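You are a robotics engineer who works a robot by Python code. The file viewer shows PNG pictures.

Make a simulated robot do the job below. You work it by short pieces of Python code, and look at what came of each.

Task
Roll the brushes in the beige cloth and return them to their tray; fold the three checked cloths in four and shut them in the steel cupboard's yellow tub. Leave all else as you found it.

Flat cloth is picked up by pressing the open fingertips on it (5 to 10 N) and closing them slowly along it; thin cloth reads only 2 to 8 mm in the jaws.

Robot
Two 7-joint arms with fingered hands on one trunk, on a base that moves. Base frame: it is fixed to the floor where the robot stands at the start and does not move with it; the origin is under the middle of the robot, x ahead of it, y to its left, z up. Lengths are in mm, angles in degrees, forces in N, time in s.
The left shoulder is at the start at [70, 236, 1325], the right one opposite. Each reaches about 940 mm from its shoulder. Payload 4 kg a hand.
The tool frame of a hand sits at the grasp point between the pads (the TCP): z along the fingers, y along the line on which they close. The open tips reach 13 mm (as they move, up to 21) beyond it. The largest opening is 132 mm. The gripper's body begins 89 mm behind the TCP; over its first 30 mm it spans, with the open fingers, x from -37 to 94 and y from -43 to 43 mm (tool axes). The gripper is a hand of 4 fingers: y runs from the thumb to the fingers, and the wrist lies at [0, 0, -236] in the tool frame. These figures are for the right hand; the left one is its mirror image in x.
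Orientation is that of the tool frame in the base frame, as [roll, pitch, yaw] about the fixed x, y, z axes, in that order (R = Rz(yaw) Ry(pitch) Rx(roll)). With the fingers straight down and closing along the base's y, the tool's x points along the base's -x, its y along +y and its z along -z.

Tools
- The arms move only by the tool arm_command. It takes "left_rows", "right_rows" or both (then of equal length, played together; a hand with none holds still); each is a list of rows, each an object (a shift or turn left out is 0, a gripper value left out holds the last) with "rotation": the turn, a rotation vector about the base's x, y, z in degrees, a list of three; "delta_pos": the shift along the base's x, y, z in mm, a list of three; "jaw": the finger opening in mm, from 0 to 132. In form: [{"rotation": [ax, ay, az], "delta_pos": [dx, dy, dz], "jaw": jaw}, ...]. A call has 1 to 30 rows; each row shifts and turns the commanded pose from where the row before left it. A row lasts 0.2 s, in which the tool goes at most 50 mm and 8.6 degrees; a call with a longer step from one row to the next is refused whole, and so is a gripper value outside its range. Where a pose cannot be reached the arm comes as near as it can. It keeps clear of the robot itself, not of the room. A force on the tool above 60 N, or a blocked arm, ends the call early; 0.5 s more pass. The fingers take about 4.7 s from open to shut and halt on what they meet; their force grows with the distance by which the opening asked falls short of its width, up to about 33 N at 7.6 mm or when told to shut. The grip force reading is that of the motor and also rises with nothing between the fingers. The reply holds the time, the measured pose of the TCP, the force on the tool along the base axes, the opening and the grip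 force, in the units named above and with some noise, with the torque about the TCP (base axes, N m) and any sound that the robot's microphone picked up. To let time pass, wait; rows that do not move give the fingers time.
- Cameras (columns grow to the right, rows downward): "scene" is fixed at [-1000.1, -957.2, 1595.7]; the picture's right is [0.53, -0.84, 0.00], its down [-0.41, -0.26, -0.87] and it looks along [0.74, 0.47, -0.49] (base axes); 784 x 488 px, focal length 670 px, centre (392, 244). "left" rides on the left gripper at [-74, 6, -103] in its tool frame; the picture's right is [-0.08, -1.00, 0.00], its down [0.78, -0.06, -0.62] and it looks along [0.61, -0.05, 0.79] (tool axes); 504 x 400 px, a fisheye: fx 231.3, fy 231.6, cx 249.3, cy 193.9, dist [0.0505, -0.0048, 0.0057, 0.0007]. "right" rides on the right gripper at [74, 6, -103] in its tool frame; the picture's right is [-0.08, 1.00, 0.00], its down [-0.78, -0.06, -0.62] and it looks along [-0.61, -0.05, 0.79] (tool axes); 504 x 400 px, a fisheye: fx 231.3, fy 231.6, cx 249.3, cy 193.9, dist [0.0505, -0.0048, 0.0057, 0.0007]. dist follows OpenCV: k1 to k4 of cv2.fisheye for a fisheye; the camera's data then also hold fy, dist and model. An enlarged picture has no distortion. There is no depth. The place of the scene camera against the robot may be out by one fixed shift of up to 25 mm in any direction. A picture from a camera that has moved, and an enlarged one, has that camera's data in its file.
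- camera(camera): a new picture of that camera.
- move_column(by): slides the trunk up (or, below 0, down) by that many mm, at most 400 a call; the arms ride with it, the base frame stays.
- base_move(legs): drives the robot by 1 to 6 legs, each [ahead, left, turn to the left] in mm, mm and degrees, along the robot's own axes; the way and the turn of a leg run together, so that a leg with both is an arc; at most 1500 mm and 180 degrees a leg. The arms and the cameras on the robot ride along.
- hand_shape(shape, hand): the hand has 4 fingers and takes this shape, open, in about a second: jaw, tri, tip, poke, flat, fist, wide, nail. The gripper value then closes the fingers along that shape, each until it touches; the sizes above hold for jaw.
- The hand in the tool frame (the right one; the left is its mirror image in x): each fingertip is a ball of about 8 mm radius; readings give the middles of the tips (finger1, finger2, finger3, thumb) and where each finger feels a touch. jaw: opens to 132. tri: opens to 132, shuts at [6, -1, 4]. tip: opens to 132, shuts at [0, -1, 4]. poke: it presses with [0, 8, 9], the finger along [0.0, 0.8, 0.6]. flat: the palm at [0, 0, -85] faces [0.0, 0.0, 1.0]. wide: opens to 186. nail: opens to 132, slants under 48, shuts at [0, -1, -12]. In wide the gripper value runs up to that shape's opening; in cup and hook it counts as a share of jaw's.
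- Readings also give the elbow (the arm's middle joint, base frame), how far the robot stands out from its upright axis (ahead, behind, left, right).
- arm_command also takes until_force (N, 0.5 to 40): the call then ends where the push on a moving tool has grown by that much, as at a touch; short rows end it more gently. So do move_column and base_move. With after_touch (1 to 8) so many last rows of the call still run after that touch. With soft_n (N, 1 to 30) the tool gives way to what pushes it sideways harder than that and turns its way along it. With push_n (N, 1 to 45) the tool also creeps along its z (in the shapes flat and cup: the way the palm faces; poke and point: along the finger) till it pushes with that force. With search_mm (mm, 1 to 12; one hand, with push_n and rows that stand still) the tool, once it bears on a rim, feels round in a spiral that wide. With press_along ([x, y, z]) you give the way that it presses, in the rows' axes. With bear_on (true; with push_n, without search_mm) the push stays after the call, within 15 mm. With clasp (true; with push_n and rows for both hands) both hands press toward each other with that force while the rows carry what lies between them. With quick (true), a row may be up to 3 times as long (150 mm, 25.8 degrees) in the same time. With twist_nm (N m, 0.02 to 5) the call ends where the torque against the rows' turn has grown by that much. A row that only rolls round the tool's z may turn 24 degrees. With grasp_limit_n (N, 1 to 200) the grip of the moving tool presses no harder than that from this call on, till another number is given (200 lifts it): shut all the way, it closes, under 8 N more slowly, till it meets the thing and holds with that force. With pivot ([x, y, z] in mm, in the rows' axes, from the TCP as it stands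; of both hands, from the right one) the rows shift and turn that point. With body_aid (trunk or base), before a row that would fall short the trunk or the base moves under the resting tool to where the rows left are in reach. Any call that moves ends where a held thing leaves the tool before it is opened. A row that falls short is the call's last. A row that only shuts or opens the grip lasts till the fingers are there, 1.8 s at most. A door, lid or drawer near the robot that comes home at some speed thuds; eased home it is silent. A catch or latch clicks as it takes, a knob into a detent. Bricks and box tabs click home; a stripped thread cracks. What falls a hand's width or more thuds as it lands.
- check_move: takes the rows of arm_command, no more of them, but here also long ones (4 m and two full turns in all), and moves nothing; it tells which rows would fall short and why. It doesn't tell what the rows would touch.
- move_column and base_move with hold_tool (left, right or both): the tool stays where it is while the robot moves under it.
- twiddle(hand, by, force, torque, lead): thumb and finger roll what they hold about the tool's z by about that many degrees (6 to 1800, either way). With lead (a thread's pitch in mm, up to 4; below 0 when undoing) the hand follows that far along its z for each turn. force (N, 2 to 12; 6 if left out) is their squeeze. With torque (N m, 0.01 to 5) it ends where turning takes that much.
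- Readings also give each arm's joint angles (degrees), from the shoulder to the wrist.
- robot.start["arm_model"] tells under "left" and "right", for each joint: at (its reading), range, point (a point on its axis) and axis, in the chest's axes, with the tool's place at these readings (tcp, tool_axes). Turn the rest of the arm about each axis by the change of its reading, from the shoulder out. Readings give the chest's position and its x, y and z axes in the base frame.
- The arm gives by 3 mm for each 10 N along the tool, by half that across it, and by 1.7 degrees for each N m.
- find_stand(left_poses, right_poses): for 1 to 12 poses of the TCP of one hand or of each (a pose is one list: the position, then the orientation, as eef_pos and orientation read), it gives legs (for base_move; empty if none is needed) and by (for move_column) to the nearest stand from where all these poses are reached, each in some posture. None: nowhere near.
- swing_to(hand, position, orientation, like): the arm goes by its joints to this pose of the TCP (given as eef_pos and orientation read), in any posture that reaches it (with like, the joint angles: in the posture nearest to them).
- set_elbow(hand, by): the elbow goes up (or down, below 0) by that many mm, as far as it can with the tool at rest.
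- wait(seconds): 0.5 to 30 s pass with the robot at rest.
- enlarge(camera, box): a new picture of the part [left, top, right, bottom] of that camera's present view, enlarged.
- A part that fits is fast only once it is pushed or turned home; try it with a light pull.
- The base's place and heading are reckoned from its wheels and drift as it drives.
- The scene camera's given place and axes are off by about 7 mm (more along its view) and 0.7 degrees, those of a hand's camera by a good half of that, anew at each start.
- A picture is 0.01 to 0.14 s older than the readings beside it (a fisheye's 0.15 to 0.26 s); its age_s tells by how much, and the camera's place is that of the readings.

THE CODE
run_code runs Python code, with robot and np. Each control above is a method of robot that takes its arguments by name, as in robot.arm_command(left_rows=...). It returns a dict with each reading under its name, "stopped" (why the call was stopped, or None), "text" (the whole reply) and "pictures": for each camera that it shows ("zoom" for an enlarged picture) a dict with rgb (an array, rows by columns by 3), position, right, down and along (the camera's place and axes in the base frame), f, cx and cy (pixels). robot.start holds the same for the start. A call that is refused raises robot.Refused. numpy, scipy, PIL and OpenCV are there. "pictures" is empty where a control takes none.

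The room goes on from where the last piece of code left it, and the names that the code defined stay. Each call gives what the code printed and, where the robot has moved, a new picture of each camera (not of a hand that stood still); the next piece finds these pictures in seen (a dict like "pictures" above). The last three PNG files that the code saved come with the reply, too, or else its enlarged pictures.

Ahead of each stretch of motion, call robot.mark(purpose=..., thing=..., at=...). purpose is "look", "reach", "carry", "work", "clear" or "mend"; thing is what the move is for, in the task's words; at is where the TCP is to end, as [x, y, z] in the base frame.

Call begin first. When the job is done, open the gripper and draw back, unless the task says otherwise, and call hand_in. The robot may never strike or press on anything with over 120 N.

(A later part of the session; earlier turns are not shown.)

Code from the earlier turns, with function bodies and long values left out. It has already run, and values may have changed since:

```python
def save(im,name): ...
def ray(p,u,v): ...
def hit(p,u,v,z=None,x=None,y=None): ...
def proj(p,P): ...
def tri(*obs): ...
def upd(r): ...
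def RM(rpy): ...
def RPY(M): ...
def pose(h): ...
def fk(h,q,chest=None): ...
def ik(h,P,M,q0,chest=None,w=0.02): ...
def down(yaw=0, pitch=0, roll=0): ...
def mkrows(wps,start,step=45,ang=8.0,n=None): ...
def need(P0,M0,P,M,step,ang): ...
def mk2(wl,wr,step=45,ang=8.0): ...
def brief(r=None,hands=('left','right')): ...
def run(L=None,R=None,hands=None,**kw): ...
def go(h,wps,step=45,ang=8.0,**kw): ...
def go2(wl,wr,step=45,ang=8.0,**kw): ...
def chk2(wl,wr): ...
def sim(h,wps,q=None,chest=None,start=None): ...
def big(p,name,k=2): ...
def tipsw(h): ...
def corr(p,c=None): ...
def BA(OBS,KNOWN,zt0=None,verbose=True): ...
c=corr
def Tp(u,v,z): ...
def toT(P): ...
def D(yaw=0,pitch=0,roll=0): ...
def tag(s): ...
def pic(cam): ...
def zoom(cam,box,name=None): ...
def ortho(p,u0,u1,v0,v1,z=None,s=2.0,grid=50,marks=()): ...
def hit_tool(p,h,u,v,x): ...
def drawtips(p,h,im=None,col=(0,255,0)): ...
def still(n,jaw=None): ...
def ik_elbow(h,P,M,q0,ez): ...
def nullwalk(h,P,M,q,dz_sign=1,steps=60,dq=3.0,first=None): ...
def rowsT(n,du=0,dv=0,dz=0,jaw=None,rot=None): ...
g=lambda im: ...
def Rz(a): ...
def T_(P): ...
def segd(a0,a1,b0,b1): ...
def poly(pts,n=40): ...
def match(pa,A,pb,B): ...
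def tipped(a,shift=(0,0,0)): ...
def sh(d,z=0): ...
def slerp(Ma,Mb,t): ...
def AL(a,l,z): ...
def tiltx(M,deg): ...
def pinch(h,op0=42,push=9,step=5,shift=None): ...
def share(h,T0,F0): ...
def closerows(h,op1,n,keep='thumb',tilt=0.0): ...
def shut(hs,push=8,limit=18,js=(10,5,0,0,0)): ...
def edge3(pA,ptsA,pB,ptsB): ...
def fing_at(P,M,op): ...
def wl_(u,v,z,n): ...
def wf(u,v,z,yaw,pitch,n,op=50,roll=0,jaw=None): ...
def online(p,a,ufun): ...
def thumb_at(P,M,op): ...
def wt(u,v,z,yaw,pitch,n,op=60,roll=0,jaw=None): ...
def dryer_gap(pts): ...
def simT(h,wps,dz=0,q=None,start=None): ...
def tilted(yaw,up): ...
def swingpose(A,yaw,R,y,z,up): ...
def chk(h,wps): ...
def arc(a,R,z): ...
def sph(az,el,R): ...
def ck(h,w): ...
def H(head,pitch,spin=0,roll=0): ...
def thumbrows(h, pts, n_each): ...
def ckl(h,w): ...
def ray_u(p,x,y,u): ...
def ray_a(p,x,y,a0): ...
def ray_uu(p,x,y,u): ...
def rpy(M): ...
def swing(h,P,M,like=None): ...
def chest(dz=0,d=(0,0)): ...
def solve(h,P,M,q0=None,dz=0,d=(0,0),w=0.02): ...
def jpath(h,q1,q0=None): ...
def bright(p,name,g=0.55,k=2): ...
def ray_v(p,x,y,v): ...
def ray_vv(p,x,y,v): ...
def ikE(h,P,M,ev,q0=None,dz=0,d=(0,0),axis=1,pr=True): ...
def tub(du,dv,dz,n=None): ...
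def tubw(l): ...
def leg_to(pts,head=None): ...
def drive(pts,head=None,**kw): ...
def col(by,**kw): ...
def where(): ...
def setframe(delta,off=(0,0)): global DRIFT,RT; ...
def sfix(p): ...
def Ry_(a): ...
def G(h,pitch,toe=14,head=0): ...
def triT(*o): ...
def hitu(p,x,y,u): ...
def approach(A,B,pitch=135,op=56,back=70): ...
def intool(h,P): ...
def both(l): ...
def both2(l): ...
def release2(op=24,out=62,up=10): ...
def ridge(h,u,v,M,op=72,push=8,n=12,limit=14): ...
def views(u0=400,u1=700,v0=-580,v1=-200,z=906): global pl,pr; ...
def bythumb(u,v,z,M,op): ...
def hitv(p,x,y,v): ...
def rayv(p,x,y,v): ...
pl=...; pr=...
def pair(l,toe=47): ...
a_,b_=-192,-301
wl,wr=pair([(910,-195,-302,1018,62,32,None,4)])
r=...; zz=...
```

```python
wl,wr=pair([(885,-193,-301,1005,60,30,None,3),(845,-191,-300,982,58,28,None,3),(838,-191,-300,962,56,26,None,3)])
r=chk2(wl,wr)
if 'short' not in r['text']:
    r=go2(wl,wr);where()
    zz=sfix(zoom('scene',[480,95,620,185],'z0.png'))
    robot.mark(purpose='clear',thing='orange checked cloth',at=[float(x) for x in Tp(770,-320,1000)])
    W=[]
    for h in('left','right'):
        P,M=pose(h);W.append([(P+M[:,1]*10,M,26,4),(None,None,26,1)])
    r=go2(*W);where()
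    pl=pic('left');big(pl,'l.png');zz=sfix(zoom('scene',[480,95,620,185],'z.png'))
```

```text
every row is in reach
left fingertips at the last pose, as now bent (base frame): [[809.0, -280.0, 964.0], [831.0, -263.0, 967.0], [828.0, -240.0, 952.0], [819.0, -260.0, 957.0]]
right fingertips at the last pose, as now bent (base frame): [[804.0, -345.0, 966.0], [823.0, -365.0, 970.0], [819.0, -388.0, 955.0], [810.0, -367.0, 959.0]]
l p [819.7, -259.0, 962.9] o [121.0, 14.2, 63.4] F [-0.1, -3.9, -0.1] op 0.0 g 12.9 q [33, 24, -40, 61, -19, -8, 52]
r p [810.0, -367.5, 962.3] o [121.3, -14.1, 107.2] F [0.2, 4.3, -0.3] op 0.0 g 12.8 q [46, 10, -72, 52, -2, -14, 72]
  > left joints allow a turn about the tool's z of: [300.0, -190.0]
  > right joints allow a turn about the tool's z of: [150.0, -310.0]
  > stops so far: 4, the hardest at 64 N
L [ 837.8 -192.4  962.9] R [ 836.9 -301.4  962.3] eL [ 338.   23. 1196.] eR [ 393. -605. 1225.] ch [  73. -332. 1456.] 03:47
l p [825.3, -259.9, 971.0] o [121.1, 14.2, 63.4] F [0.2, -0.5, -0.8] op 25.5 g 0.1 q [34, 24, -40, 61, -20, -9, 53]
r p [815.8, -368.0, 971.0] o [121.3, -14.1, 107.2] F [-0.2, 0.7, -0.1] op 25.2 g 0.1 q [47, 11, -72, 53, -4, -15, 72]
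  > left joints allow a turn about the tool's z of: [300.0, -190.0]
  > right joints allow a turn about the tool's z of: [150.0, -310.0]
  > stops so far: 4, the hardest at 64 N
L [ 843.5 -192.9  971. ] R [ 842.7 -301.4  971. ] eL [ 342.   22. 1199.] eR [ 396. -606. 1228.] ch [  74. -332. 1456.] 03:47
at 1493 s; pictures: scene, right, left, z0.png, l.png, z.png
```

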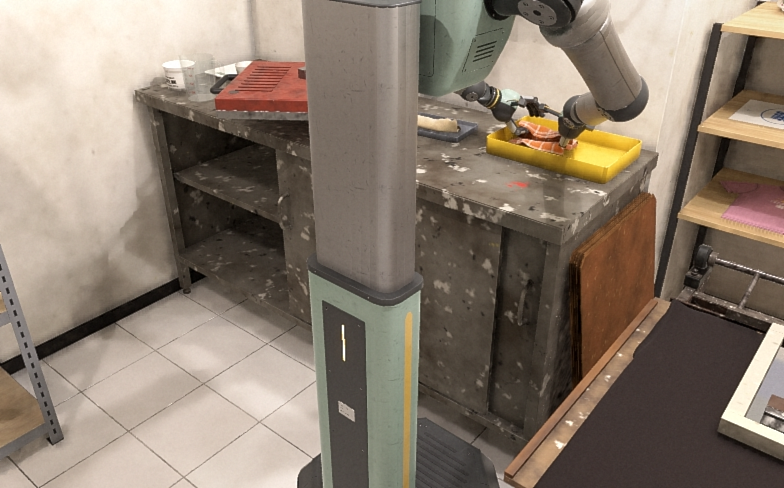

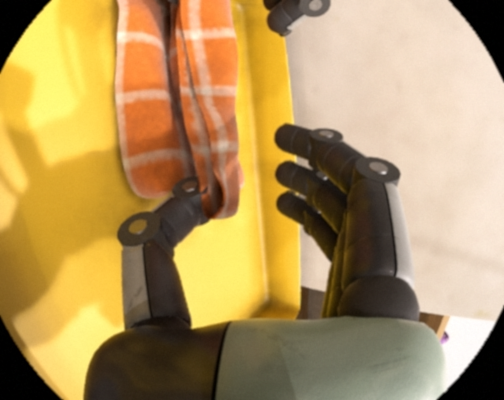

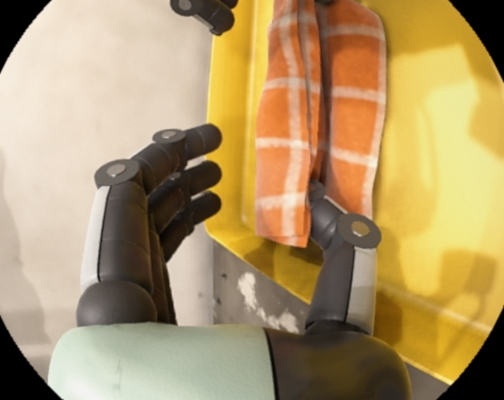

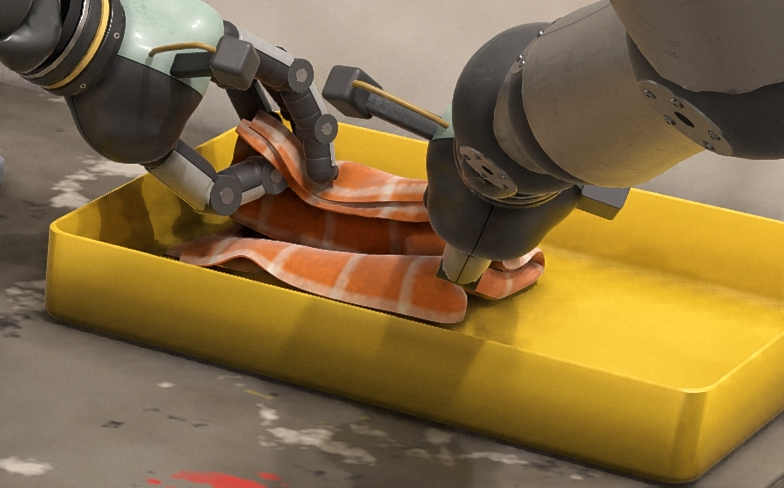

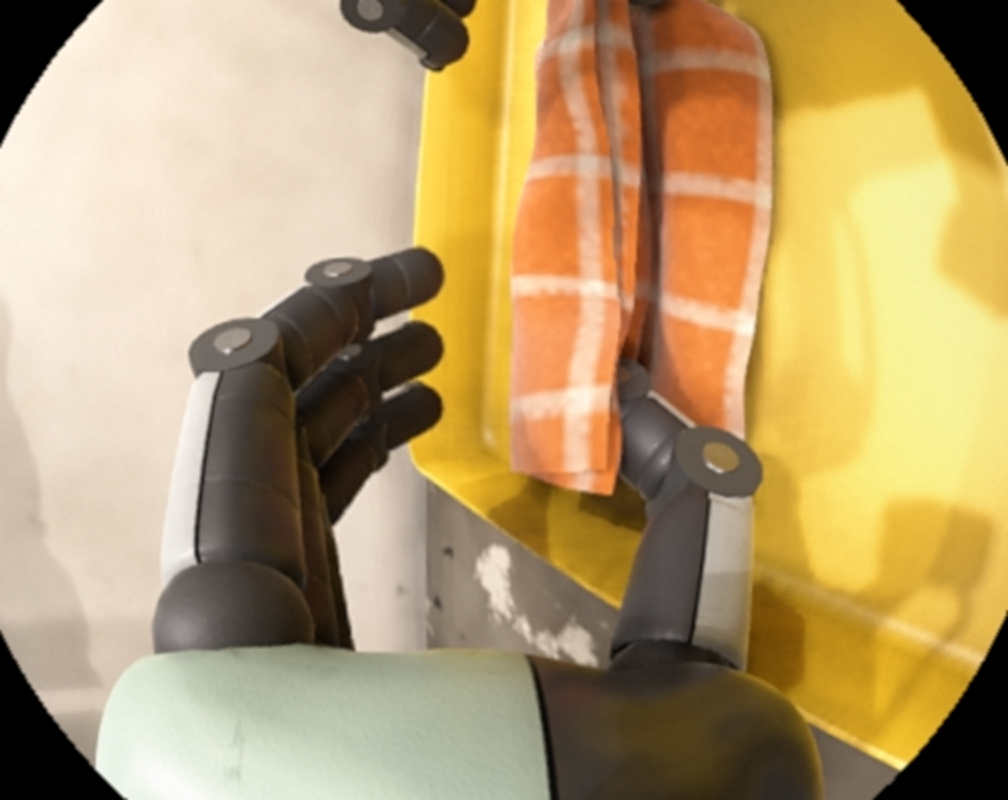

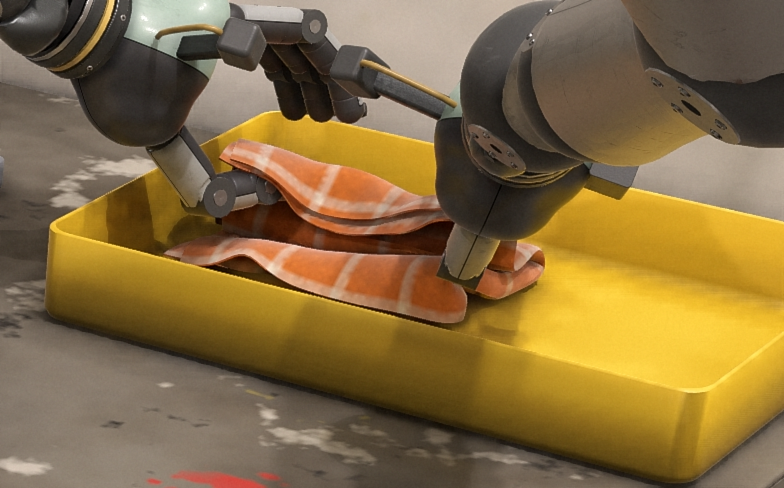

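```python
W=[]
for h in('left','right'):
    P,M=pose(h);W.append([(P+Tp(-40,0,0),M,26,4),(P+Tp(-72,0,14),M,28,3),(P+Tp(-110,0,60),M,34,3)])
r=go2(*W);where()
views(670,960,-420,-100,925);big(pl,'l.png');zz=sfix(zoom('scene',[480,95,620,185],'z.png'))
```

```text
l p [715.1, -251.4, 1031.5] o [121.0, 14.1, 63.4] F [0.7, -0.7, -0.7] op 32.2 g 0.1 q [18, 38, -35, 97, -19, -24, 61]
r p [705.6, -358.7, 1032.2] o [121.3, -14.1, 107.1] F [-0.4, 0.9, -0.2] op 34.5 g 0.1 q [41, 26, -72, 91, -1, -36, 73]
  > left joints allow a turn about the tool's z of: [280.0, -150.0]
  > right joints allow a turn about the tool's z of: [160.0, -310.0]
  > stops so far: 4, the hardest at 64 N
L [ 733.  -193.2 1031.5] R [ 732.1 -301.  1032.2] eL [ 253.   99. 1192.] eR [ 353. -697. 1216.] ch [  72. -332. 1456.] 03:47
at 1496 s; pictures: scene, right, left, o.png, l.png, z.png
```

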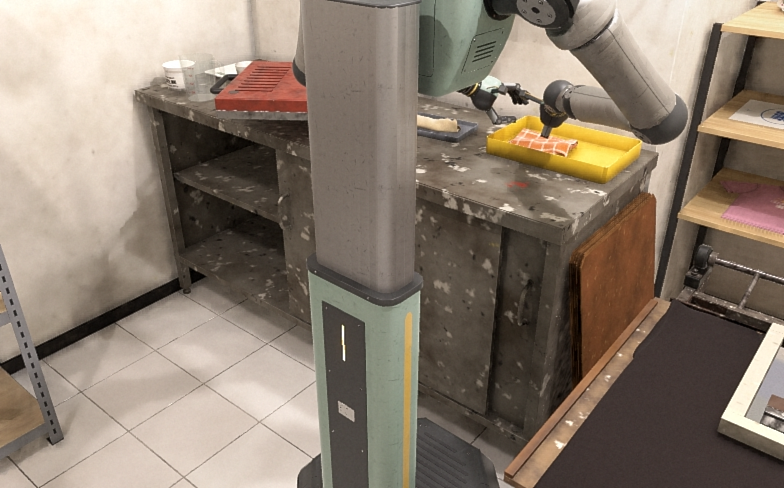

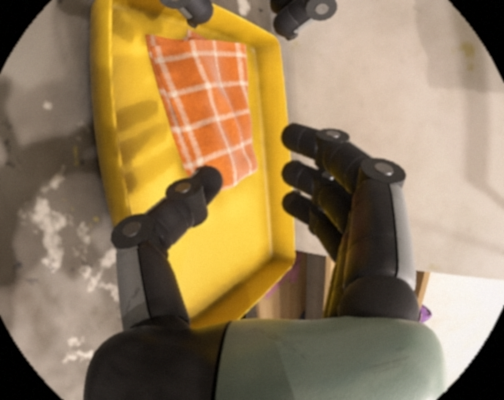

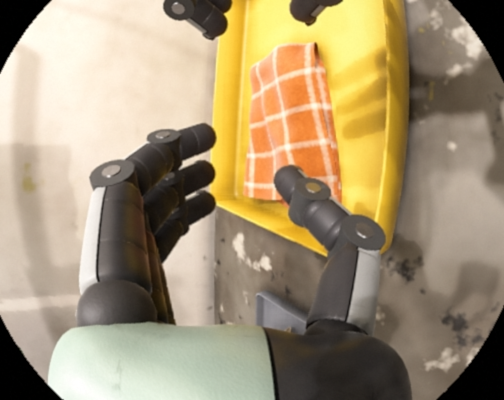

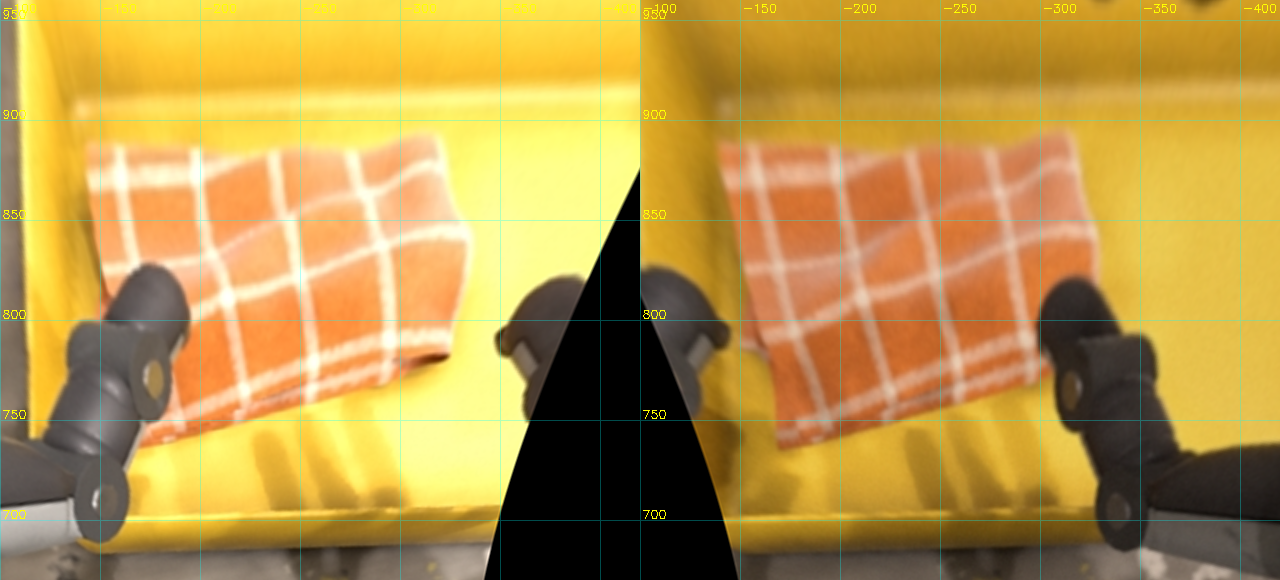

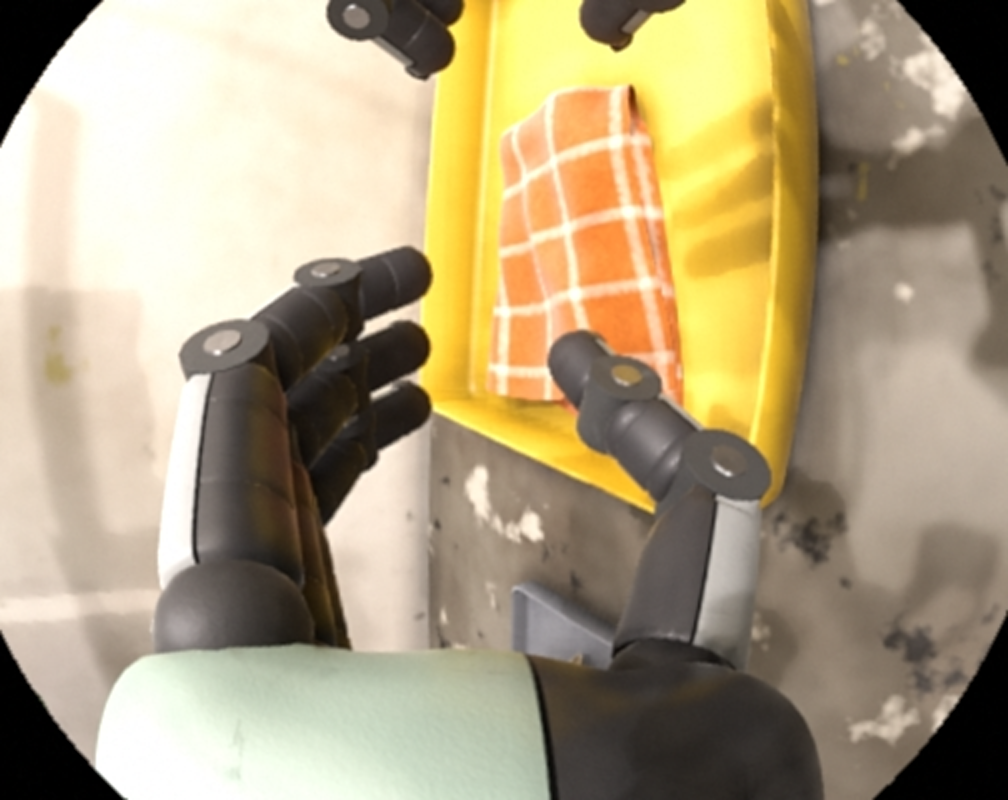

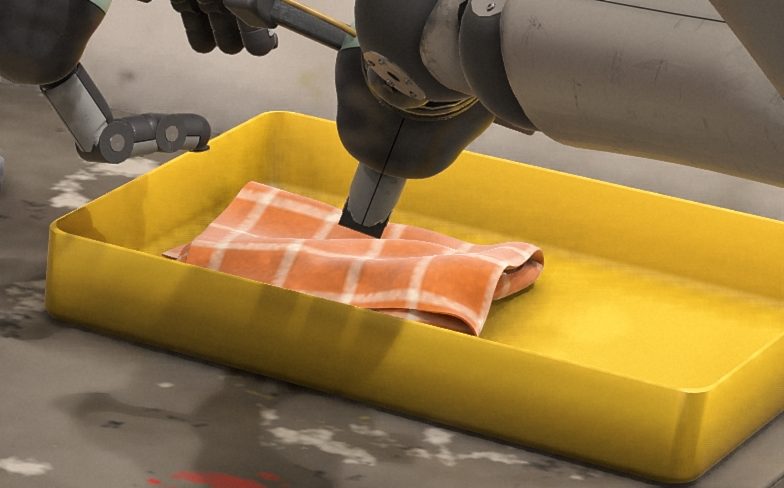

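```python
robot.mark(purpose='mend',thing='orange checked cloth',at=[float(x) for x in Tp(815,-185,925)])
MQ=G('left',19,6);op=48
wl=[(bythumb(750,-192,985,G('left',30,12),op),G('left',30,12),op,3),(bythumb(757,-190,930,MQ,op),MQ,op,4)]
wr=[(Tp(700,-350,1045),G('right',56,30),40),(Tp(690,-390,1050),G('right',56,42),50)]
r=chk2(wl,wr);simT('left',wl+[(bythumb(797,-182,918,MQ,op),MQ)])
if 'short' not in r['text']:
    r=go2(wl,wr)
    r=go('left',[(bythumb(757,-190,912,MQ,op),MQ,op,4)],until_force=2.5);print([T_(t) for t in tipsw('left')])
    views(670,960,-420,-100,915);big(pl,'l.png');big(pr,'r.png')
```

```text
every row is in reach
left fingertips at the last pose, as now bent (base frame): [[793.0, -276.0, 950.0], [796.0, -254.0, 948.0], [799.0, -231.0, 946.0], [748.0, -250.0, 932.0]]
right fingertips at the last pose, as now bent (base frame): [[663.0, -424.0, 1077.0], [674.0, -442.0, 1068.0], [686.0, -460.0, 1059.0], [644.0, -441.0, 1026.0]]
[ 777.5 -191.2 1005.4] [ 39.  23. -33.  74. -54. -47.  82.] 0.0 0.0 elbow [ 370.   19. 1218.] [242, 237]
[ 787.9 -189.6  944.8] [ 48.  14. -37.  49. -54. -49.  77.] 0.0 0.0 elbow [ 413.  -36. 1244.] [276, 273]
[ 827.9 -181.6  932.8] [ 56.   7. -37.  27. -44. -42.  64.] 0.2 0.0 elbow [ 444.  -74. 1283.] [324, 315]
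l p [770.8, -251.4, 944.7] o [160.9, 5.8, 83.7] F [0.6, -0.8, -0.5] op 46.8 g 0.1 q [48, 14, -37, 50, -55, -49, 78]
r p [657.4, -445.0, 1048.7] o [116.9, -22.2, 122.1] F [-0.7, 0.8, 0.0] op 49.5 g 0.1 q [38, 45, -69, 98, -9, -9, 78]
  > left joints allow a turn about the tool's z of: [320.0, -200.0]
  > right joints allow a turn about the tool's z of: [140.0, -280.0]
  > stops so far: 4, the hardest at 64 N
STOPPED: stopped in row 4 (left hand): the force on the tool changed by as much as was asked; the commanded pose now lies on the row's line, as far along as the tool got
l p [771.3, -253.1, 933.1] o [161.0, 5.8, 83.6] F [0.1, 0.0, 1.3] op 47.8 g 0.1 q [48, 14, -38, 48, -52, -48, 77]
  > left joints allow a turn about the tool's z of: [320.0, -200.0]
  > stops so far: 4, the hardest at 64 N
  > stopped in row 4 (left hand): the force on the tool changed by as much as was asked; the commanded pose now lies on the row's line, as far along as the tool got
[array([ 819.4, -214.4,  941.7]), array([ 821.4, -191.2,  937.8]), array([ 822.6, -168.3,  935.5]), array([ 758.1, -190.8,  920.2])]
at 1500 s; pictures: scene, right, left, o.png, l.png, r.png
```

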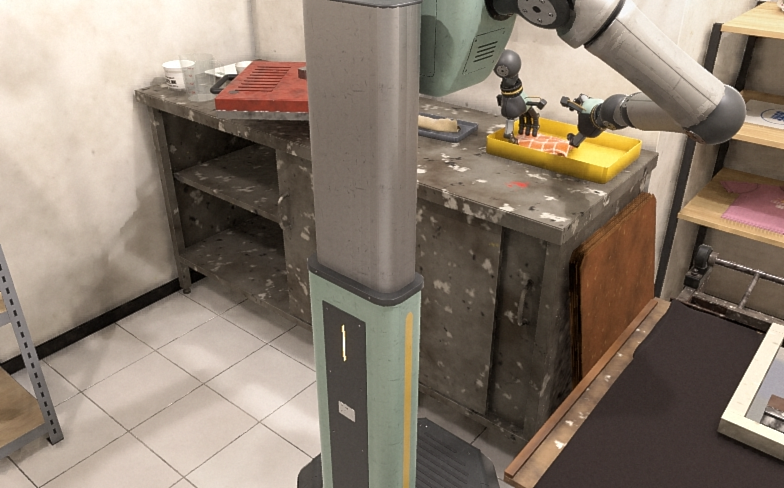

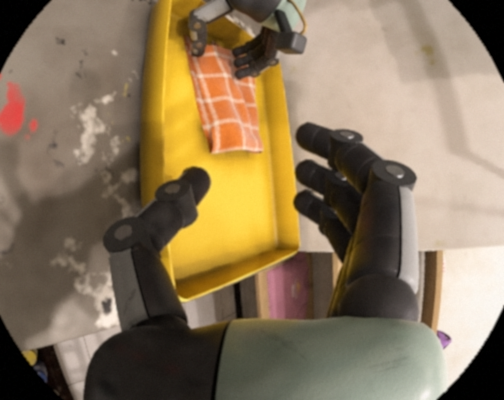

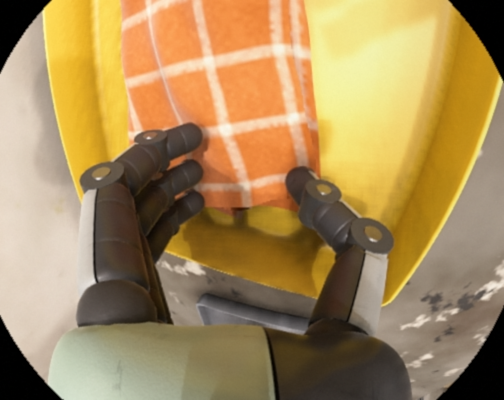

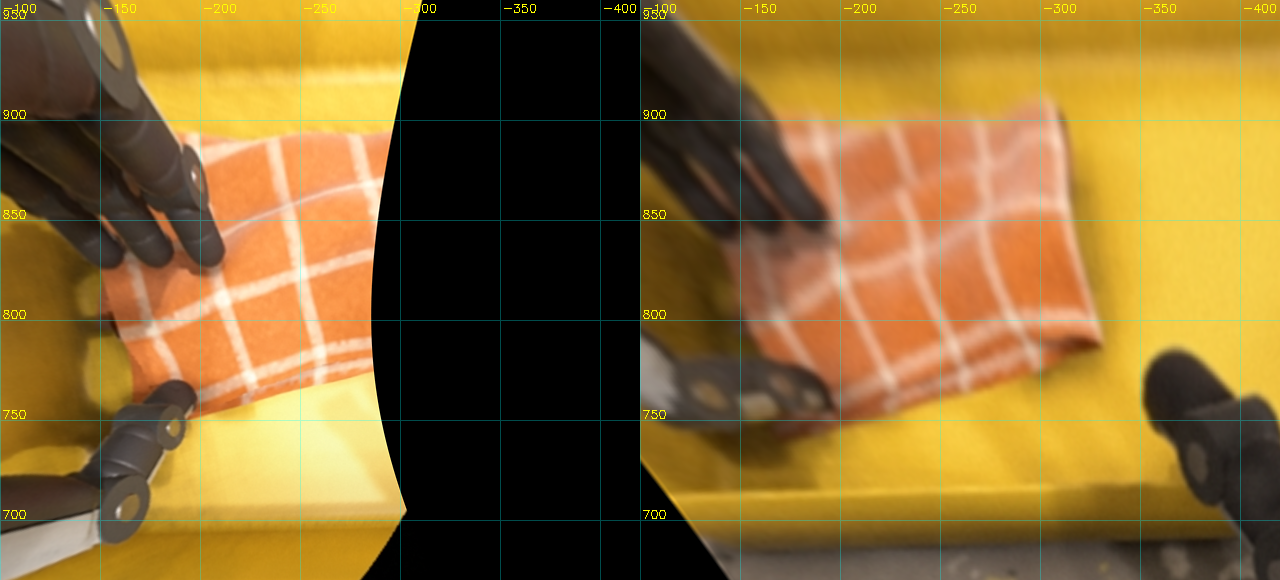

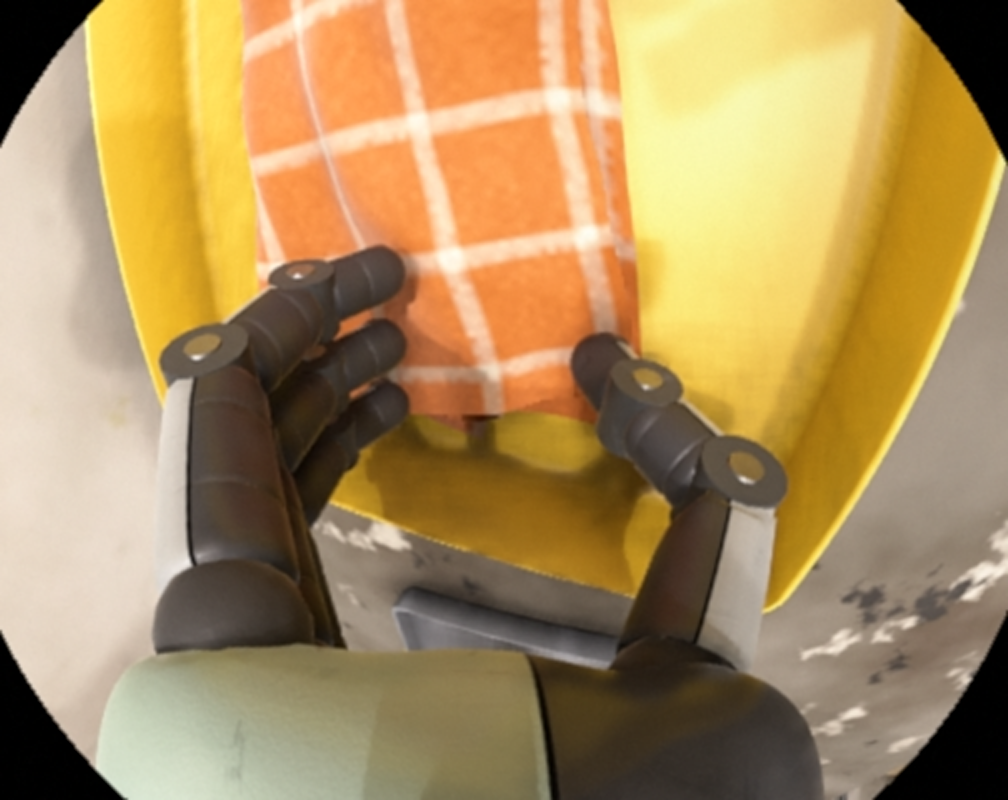

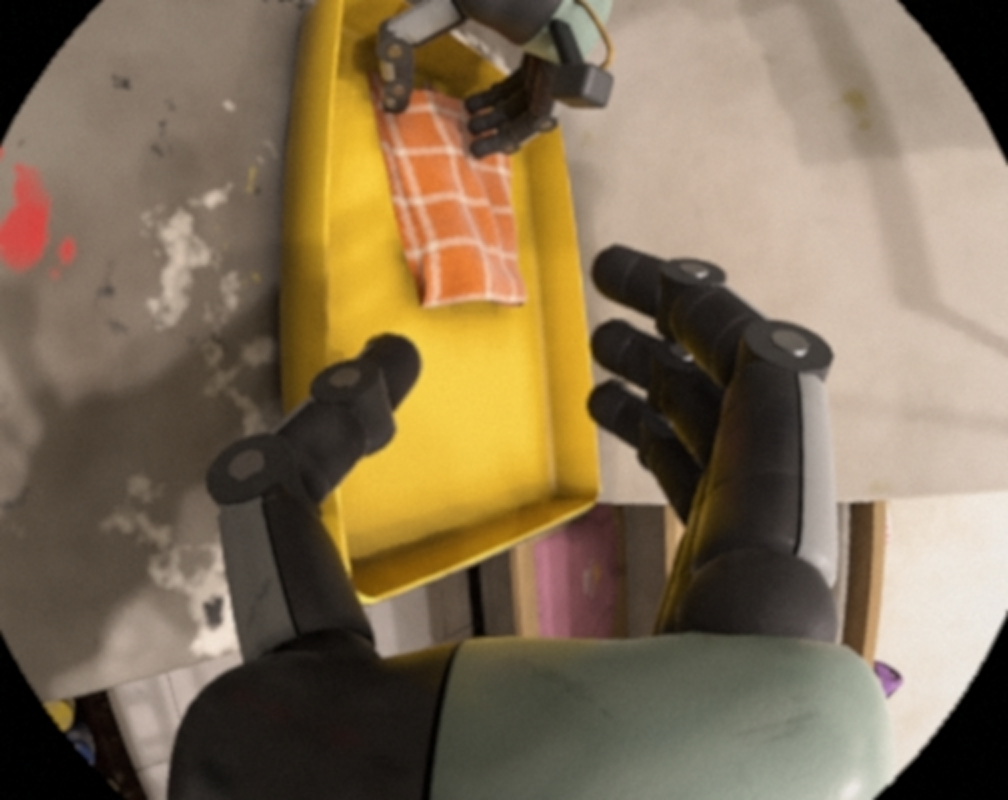

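```python
P,M=pose('left')
r=go('left',[(P+Tp(42,10,0),G('left',21,6),None,8)],push_n=2.5,press_along=[0,0,-1]);print([T_(t) for t in tipsw('left')])
views(670,960,-420,-100,915);big(pl,'l.png');zz=sfix(zoom('scene',[480,95,620,185],'z.png'))
```

```text
l p [813.5, -246.6, 934.1] o [159.3, 5.5, 83.0] F [-1.0, 0.1, 3.5] op 47.5 g 0.2 q [55, 9, -39, 32, -45, -41, 66]
  > left joints allow a turn about the tool's z of: [320.0, -310.0]
  > stops so far: 4, the hardest at 64 N
[array([ 860.5, -204.8,  943.5]), array([ 862.8, -181.6,  939.7]), array([ 864.2, -158.7,  937.6]), array([ 799.8, -181.1,  918.1])]
at 1503 s; pictures: scene, left, o.png, l.png, z.png
```

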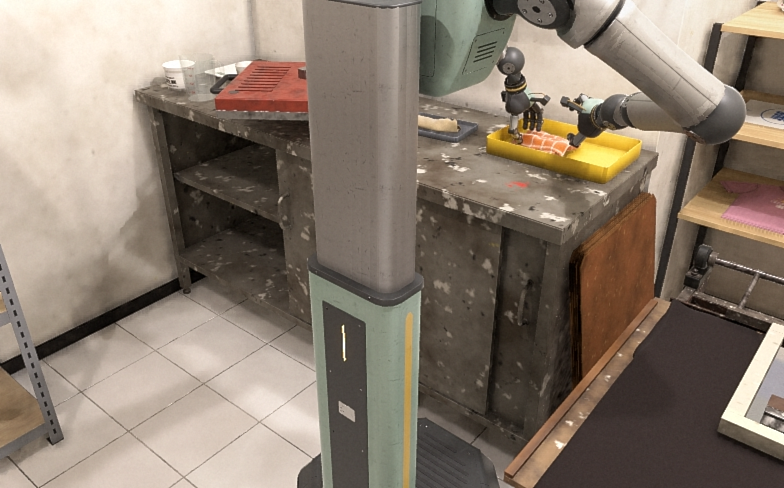

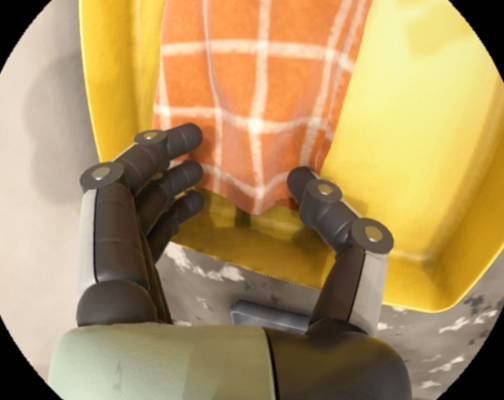

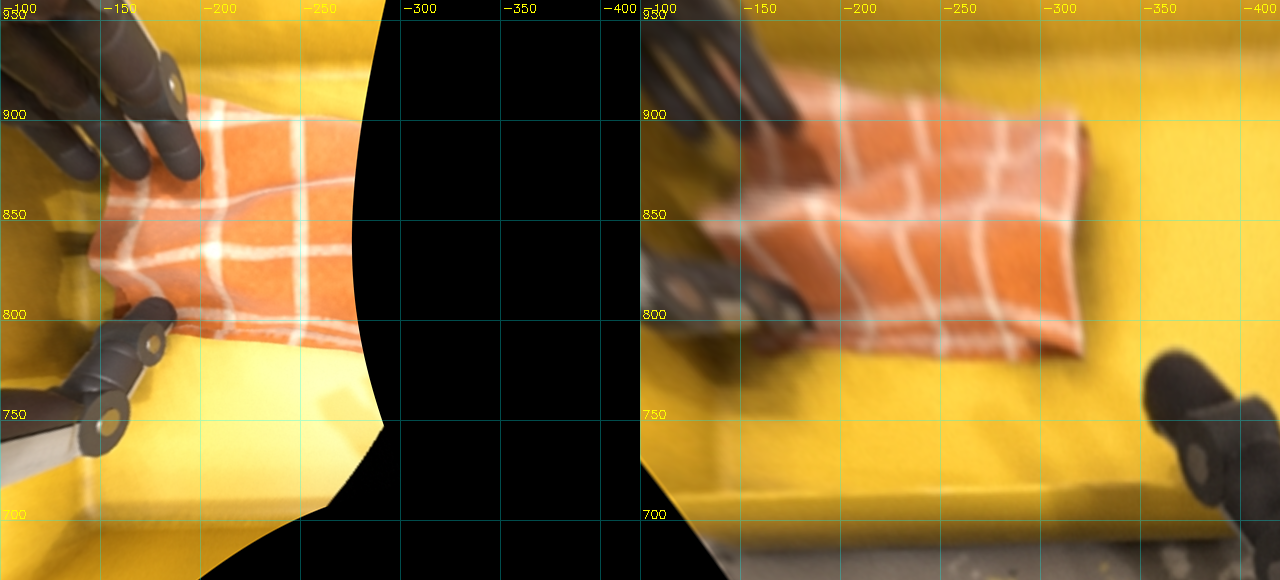

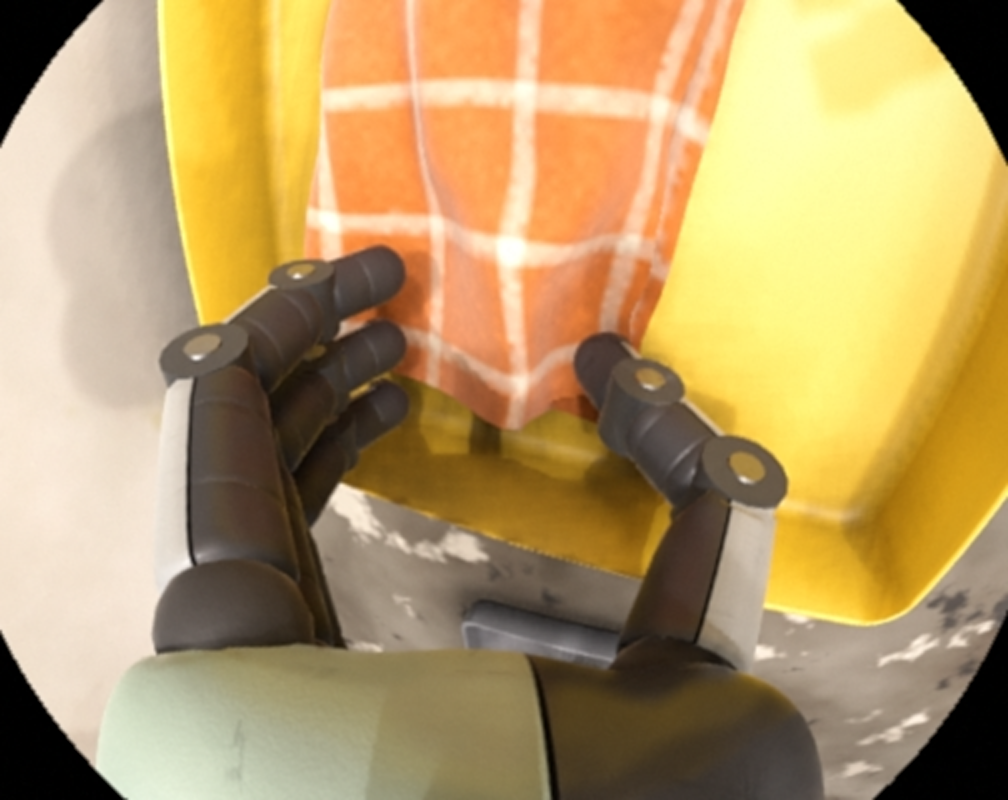

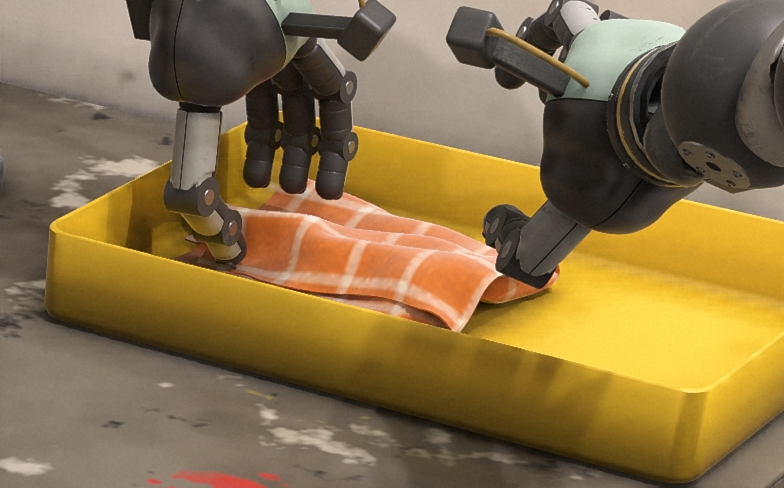

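```python
P,M=pose('left')
robot.mark(purpose='reach',thing='green checked cloth',at=[float(x) for x in Tp(880,-155,1285)])
dv=-165-(-332)
wl=[(P+[0,0,50],M,48,2),(Tp(740,-160,1090),G('left',60,12),50),(Tp(720,26-dv,1195),G('left',108),54)]
wr=[(Tp(692,-385,1065),G('right',62,38),50,2),(Tp(700,-355,1120),G('right',82,25),50),(Tp(720,-156-dv,1195),G('right',108),54)]
r=chk2(wl,wr);simT('left',wl);simT('right',wr)
if 'short' not in r['text']:
    r=go2(wl,wr);where()
    r=drive([(70,-165)]);where()
    pl=pic('left');pr=pic('right');big(pl,'l.png');big(pr,'r.png')
```

```text
every row is in reach
left fingertips at the last pose, as now bent (base frame): [[693.0, -220.0, 1224.0], [701.0, -198.0, 1226.0], [708.0, -176.0, 1228.0], [720.0, -199.0, 1163.0]]
right fingertips at the last pose, as now bent (base frame): [[683.0, -355.0, 1226.0], [686.0, -377.0, 1228.0], [690.0, -400.0, 1230.0], [705.0, -380.0, 1164.0]]
[ 830.7 -180.6  984.1] [ 55.  12. -36.  40. -53. -47.  73.] 0.1 0.0 elbow [ 440.  -49. 1280.] [306, 304]
[ 740. -160. 1090.] [ 22.  43. -43. 107.  -6. -42.  62.] 0.1 0.0 elbow [ 266.  122. 1215.] [258, 229]
[ 720. -141. 1195.] [ 12.  40. -48. 101.  41.   5.  31.] 0.0 0.0 elbow [ 221.  107. 1185.] [277, 204]
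[ 692. -385. 1065.] [ 36.  45. -69. 102.  -1. -15.  72.] 0.0 0.0 elbow [ 302. -794. 1246.] [890, 680]
[ 700. -355. 1120.] [ 30.  35. -73. 104.  32. -24.  41.] 0.0 0.0 elbow [ 294. -743. 1198.] [884, 603]
[ 720. -323. 1195.] [ 29.  17. -75.  89.  57.  -5.  21.] 0.0 0.0 elbow [ 309. -646. 1162.] [813, 526]
l p [706.5, -196.5, 1193.4] o [72.2, -4.2, 72.2] F [-1.1, 0.0, 0.2] op 52.0 g 0.0 q [13, 41, -52, 100, 44, 5, 32]
r p [691.9, -379.1, 1194.1] o [72.6, 4.5, 98.7] F [0.4, 0.3, 0.9] op 53.0 g 0.1 q [29, 18, -74, 89, 57, -5, 21]
  > left joints allow a turn about the tool's z of: [220.0, -180.0]
  > right joints allow a turn about the tool's z of: [180.0, -210.0]
  > stops so far: 4, the hardest at 64 N
L [ 720.  -139.2 1193.4] R [ 720.1 -322.4 1194.1] eL [ 226.  111. 1191.] eR [ 305. -647. 1162.] ch [  72. -332. 1456.] 03:50
l p [723.6, -28.9, 1193.3] o [72.2, -4.2, 72.4] F [-1.3, 0.1, -0.1] op 52.0 g 0.1 q [13, 41, -52, 100, 44, 5, 32]
r p [709.6, -211.2, 1194.4] o [72.6, 4.5, 98.9] F [0.4, 0.1, 1.1] op 53.0 g 0.0 q [29, 17, -74, 89, 57, -5, 21]
  > stops so far: 4, the hardest at 64 N
base T [  73.2 -166.8] -5.0 chest [  76.  -165.3 1456.3]
L [ 723.6   29.2 1193.3] R [ 724.3 -153.6 1194.4] eL [ 228.  277. 1191.] eR [ 310. -480. 1162.] ch [  76. -165. 1456.] 03:50
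at 1509 s; pictures: scene, right, left, l.png, r.png
```

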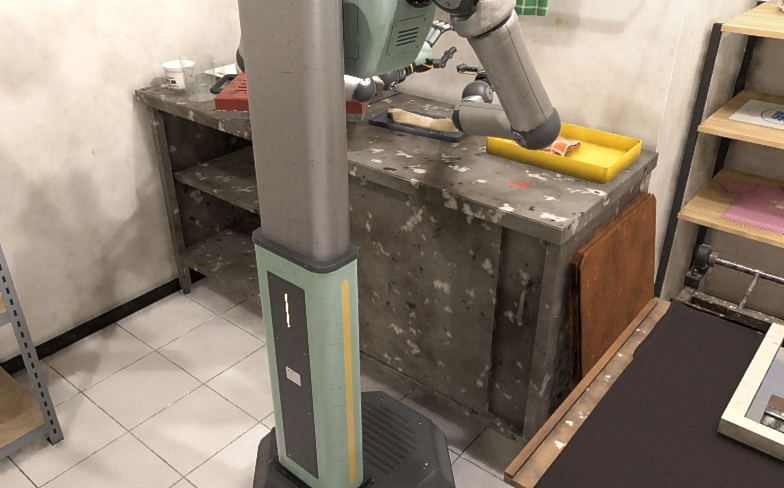

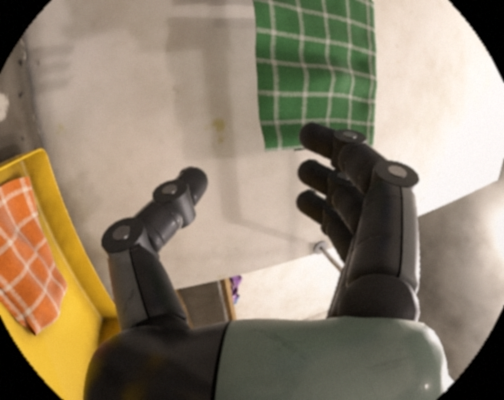

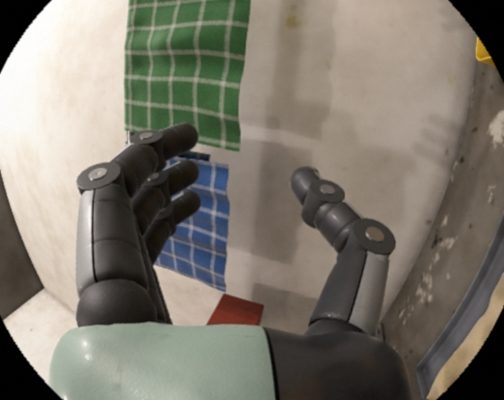

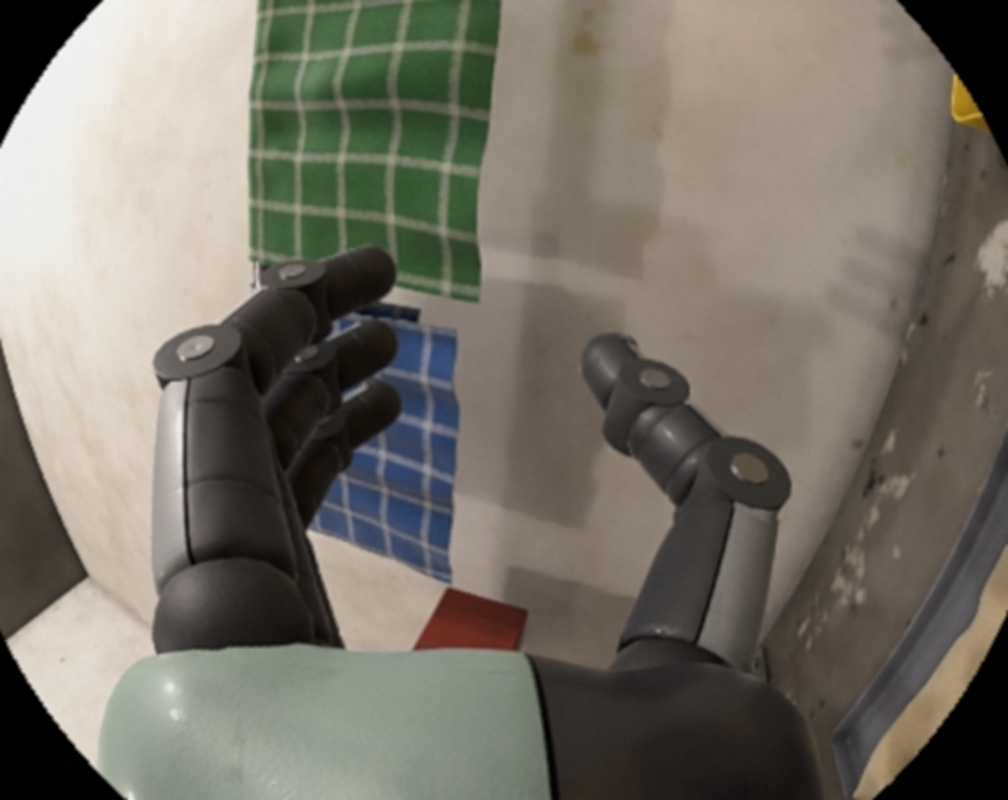

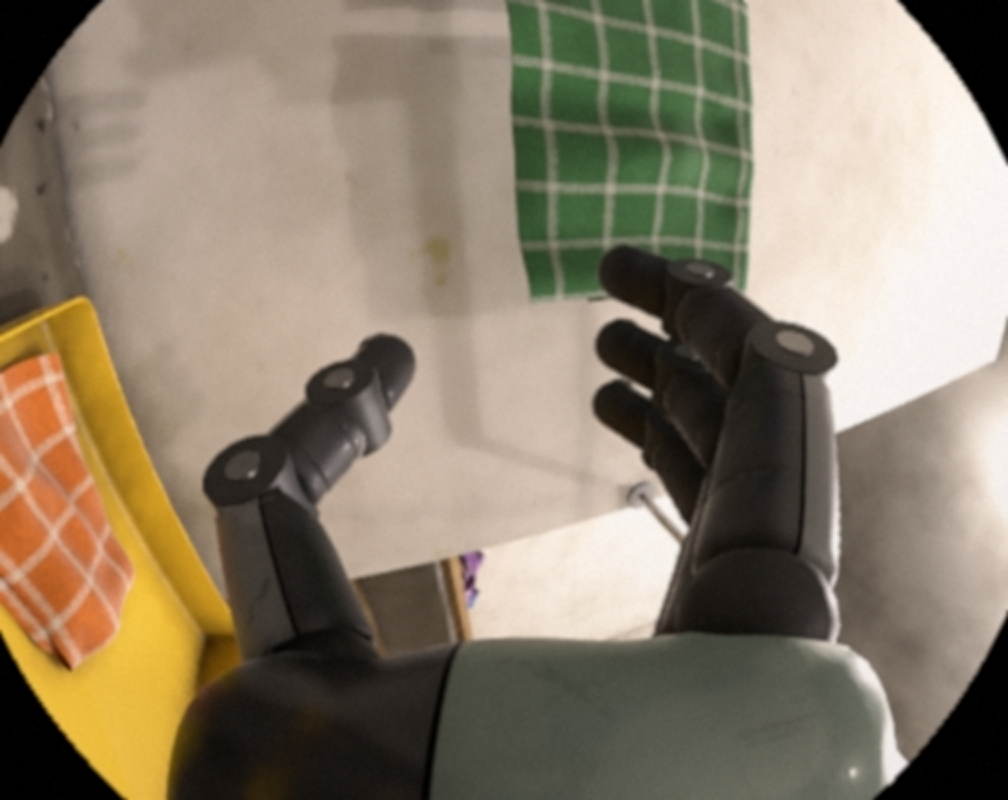

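```python
zl=zoom('left',[110,0,280,170],'zl.png');zr=zoom('right',[225,0,395,170],'zr.png')
```

```text
at 1509 s; pictures: zl.png, zr.png
```

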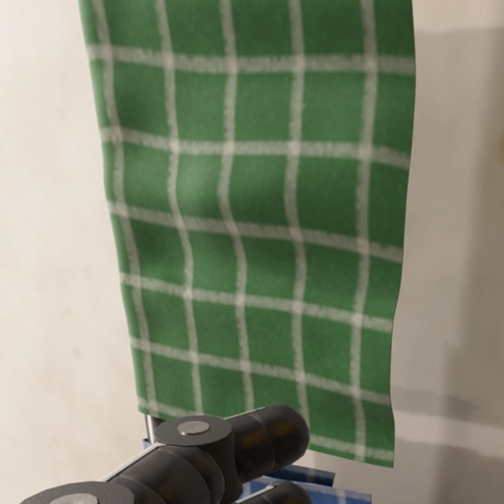

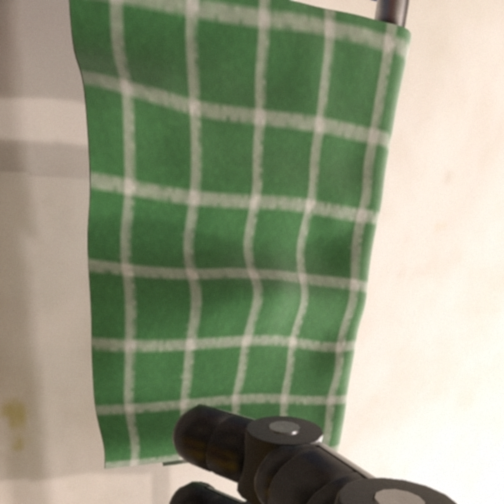

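```python
pts={}
for n,a,b in [('L1H1',(370,64),(133,410)),('L3H1',(361,245),(129,269)),('L5H1',(357,391),(127,88)),('L6H1',(359,452),(116,5)),('L3H5',(119,208),(356,284))]:
    pts[n]=triT((c(zl),*a),(c(zr),*b));print(n,pts[n])
cl=hitu(zl,393,467,pts['L6H1'][0][0]+2);cr=hitu(zr,106,467,pts['L1H1'][0][0]+2);print('corners',cl,cr)
hl=hitu(zl,390,400,pts['L5H1'][0][0]+1);hr=hitu(zr,97,411,pts['L1H1'][0][0]+1);print('hem',hl,hr)
A=((pts['L5H1'][0][0]+pts['L6H1'][0][0])/2,cl[1]-22,(cl[2]+hl[2])/2+23);B=(pts['L1H1'][0][0],cr[1]+22,(cr[2]+hr[2])/2+23);print(A,B)
wl,wr=approach(A,B)
r=chk2(wl,wr);simT('left',wl)
if 'short' not in r['text'] and max(max(v[1]) for v in pts.values())<4:
    r=go2(wl,wr);where()
    pl=pic('left');pr=pic('right');big(pl,'l.png');big(pr,'r.png')
```

```text
L1H1 (array([ 907. , -147.5, 1289.4]), [2.7, 2.7])
L3H1 (array([ 893.2,  -65.4, 1284.3]), [1.4, 1.4])
L5H1 (array([ 887.3,   12.7, 1282.4]), [2.0, 2.0])
L6H1 (array([ 914.8,   57.5, 1290.3]), [1.0, 1.0])
L3H5 (array([ 889.6,  -80.1, 1449.7]), [2.0, 2.0])
corners [ 916.8   64.9 1263.2] [ 909.  -185.5 1271. ]
hem [ 888.3   15.7 1258.4] [ 908.  -145.7 1266.1]
(np.float64(901.05), np.float64(42.900000000000006), np.float64(1283.8000000000002)) (np.float64(907.0), np.float64(-163.5), np.float64(1291.55))
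every row is in reach
left fingertips at the last pose, as now bent (base frame): [[872.0, -52.0, 1305.0], [877.0, -30.0, 1310.0], [883.0, -8.0, 1314.0], [926.0, -34.0, 1259.0]]
right fingertips at the last pose, as now bent (base frame): [[864.0, -211.0, 1313.0], [867.0, -233.0, 1317.0], [869.0, -256.0, 1321.0], [915.0, -238.0, 1266.0]]
[ 851.6   42.9 1234.3] [ 36.  12. -36.  42.  42.  54.  40.] 0.2 0.0 elbow [ 367.  121. 1191.] [184, 100]
[ 898.2   42.9 1281. ] [ 44.   9. -35.  34.  37.  53.  39.] 0.0 0.0 elbow [ 406.  107. 1226.] [202, 151]
l p [899.0, -31.5, 1281.8] o [45.9, -10.1, 75.3] F [-1.2, 0.3, 0.3] op 55.0 g 0.0 q [44, 10, -36, 36, 39, 52, 40]
r p [890.5, -235.5, 1287.1] o [46.0, 9.9, 95.4] F [0.6, -0.2, 1.2] op 55.8 g 0.1 q [55, -15, -17, 12, 13, 65, 1]
  > left joints allow a turn about the tool's z of: [230.0, -210.0]
  > right joints allow a turn about the tool's z of: [190.0, -170.0]
  > stops so far: 4, the hardest at 64 N
L [ 898.6   40.7 1281.8] R [ 906.5 -163.3 1287.1] eL [ 400.  109. 1224.] eR [ 430. -306. 1289.] ch [  78. -166. 1456.] 03:51
at 1512 s; pictures: scene, right, left, l.png, r.png
```

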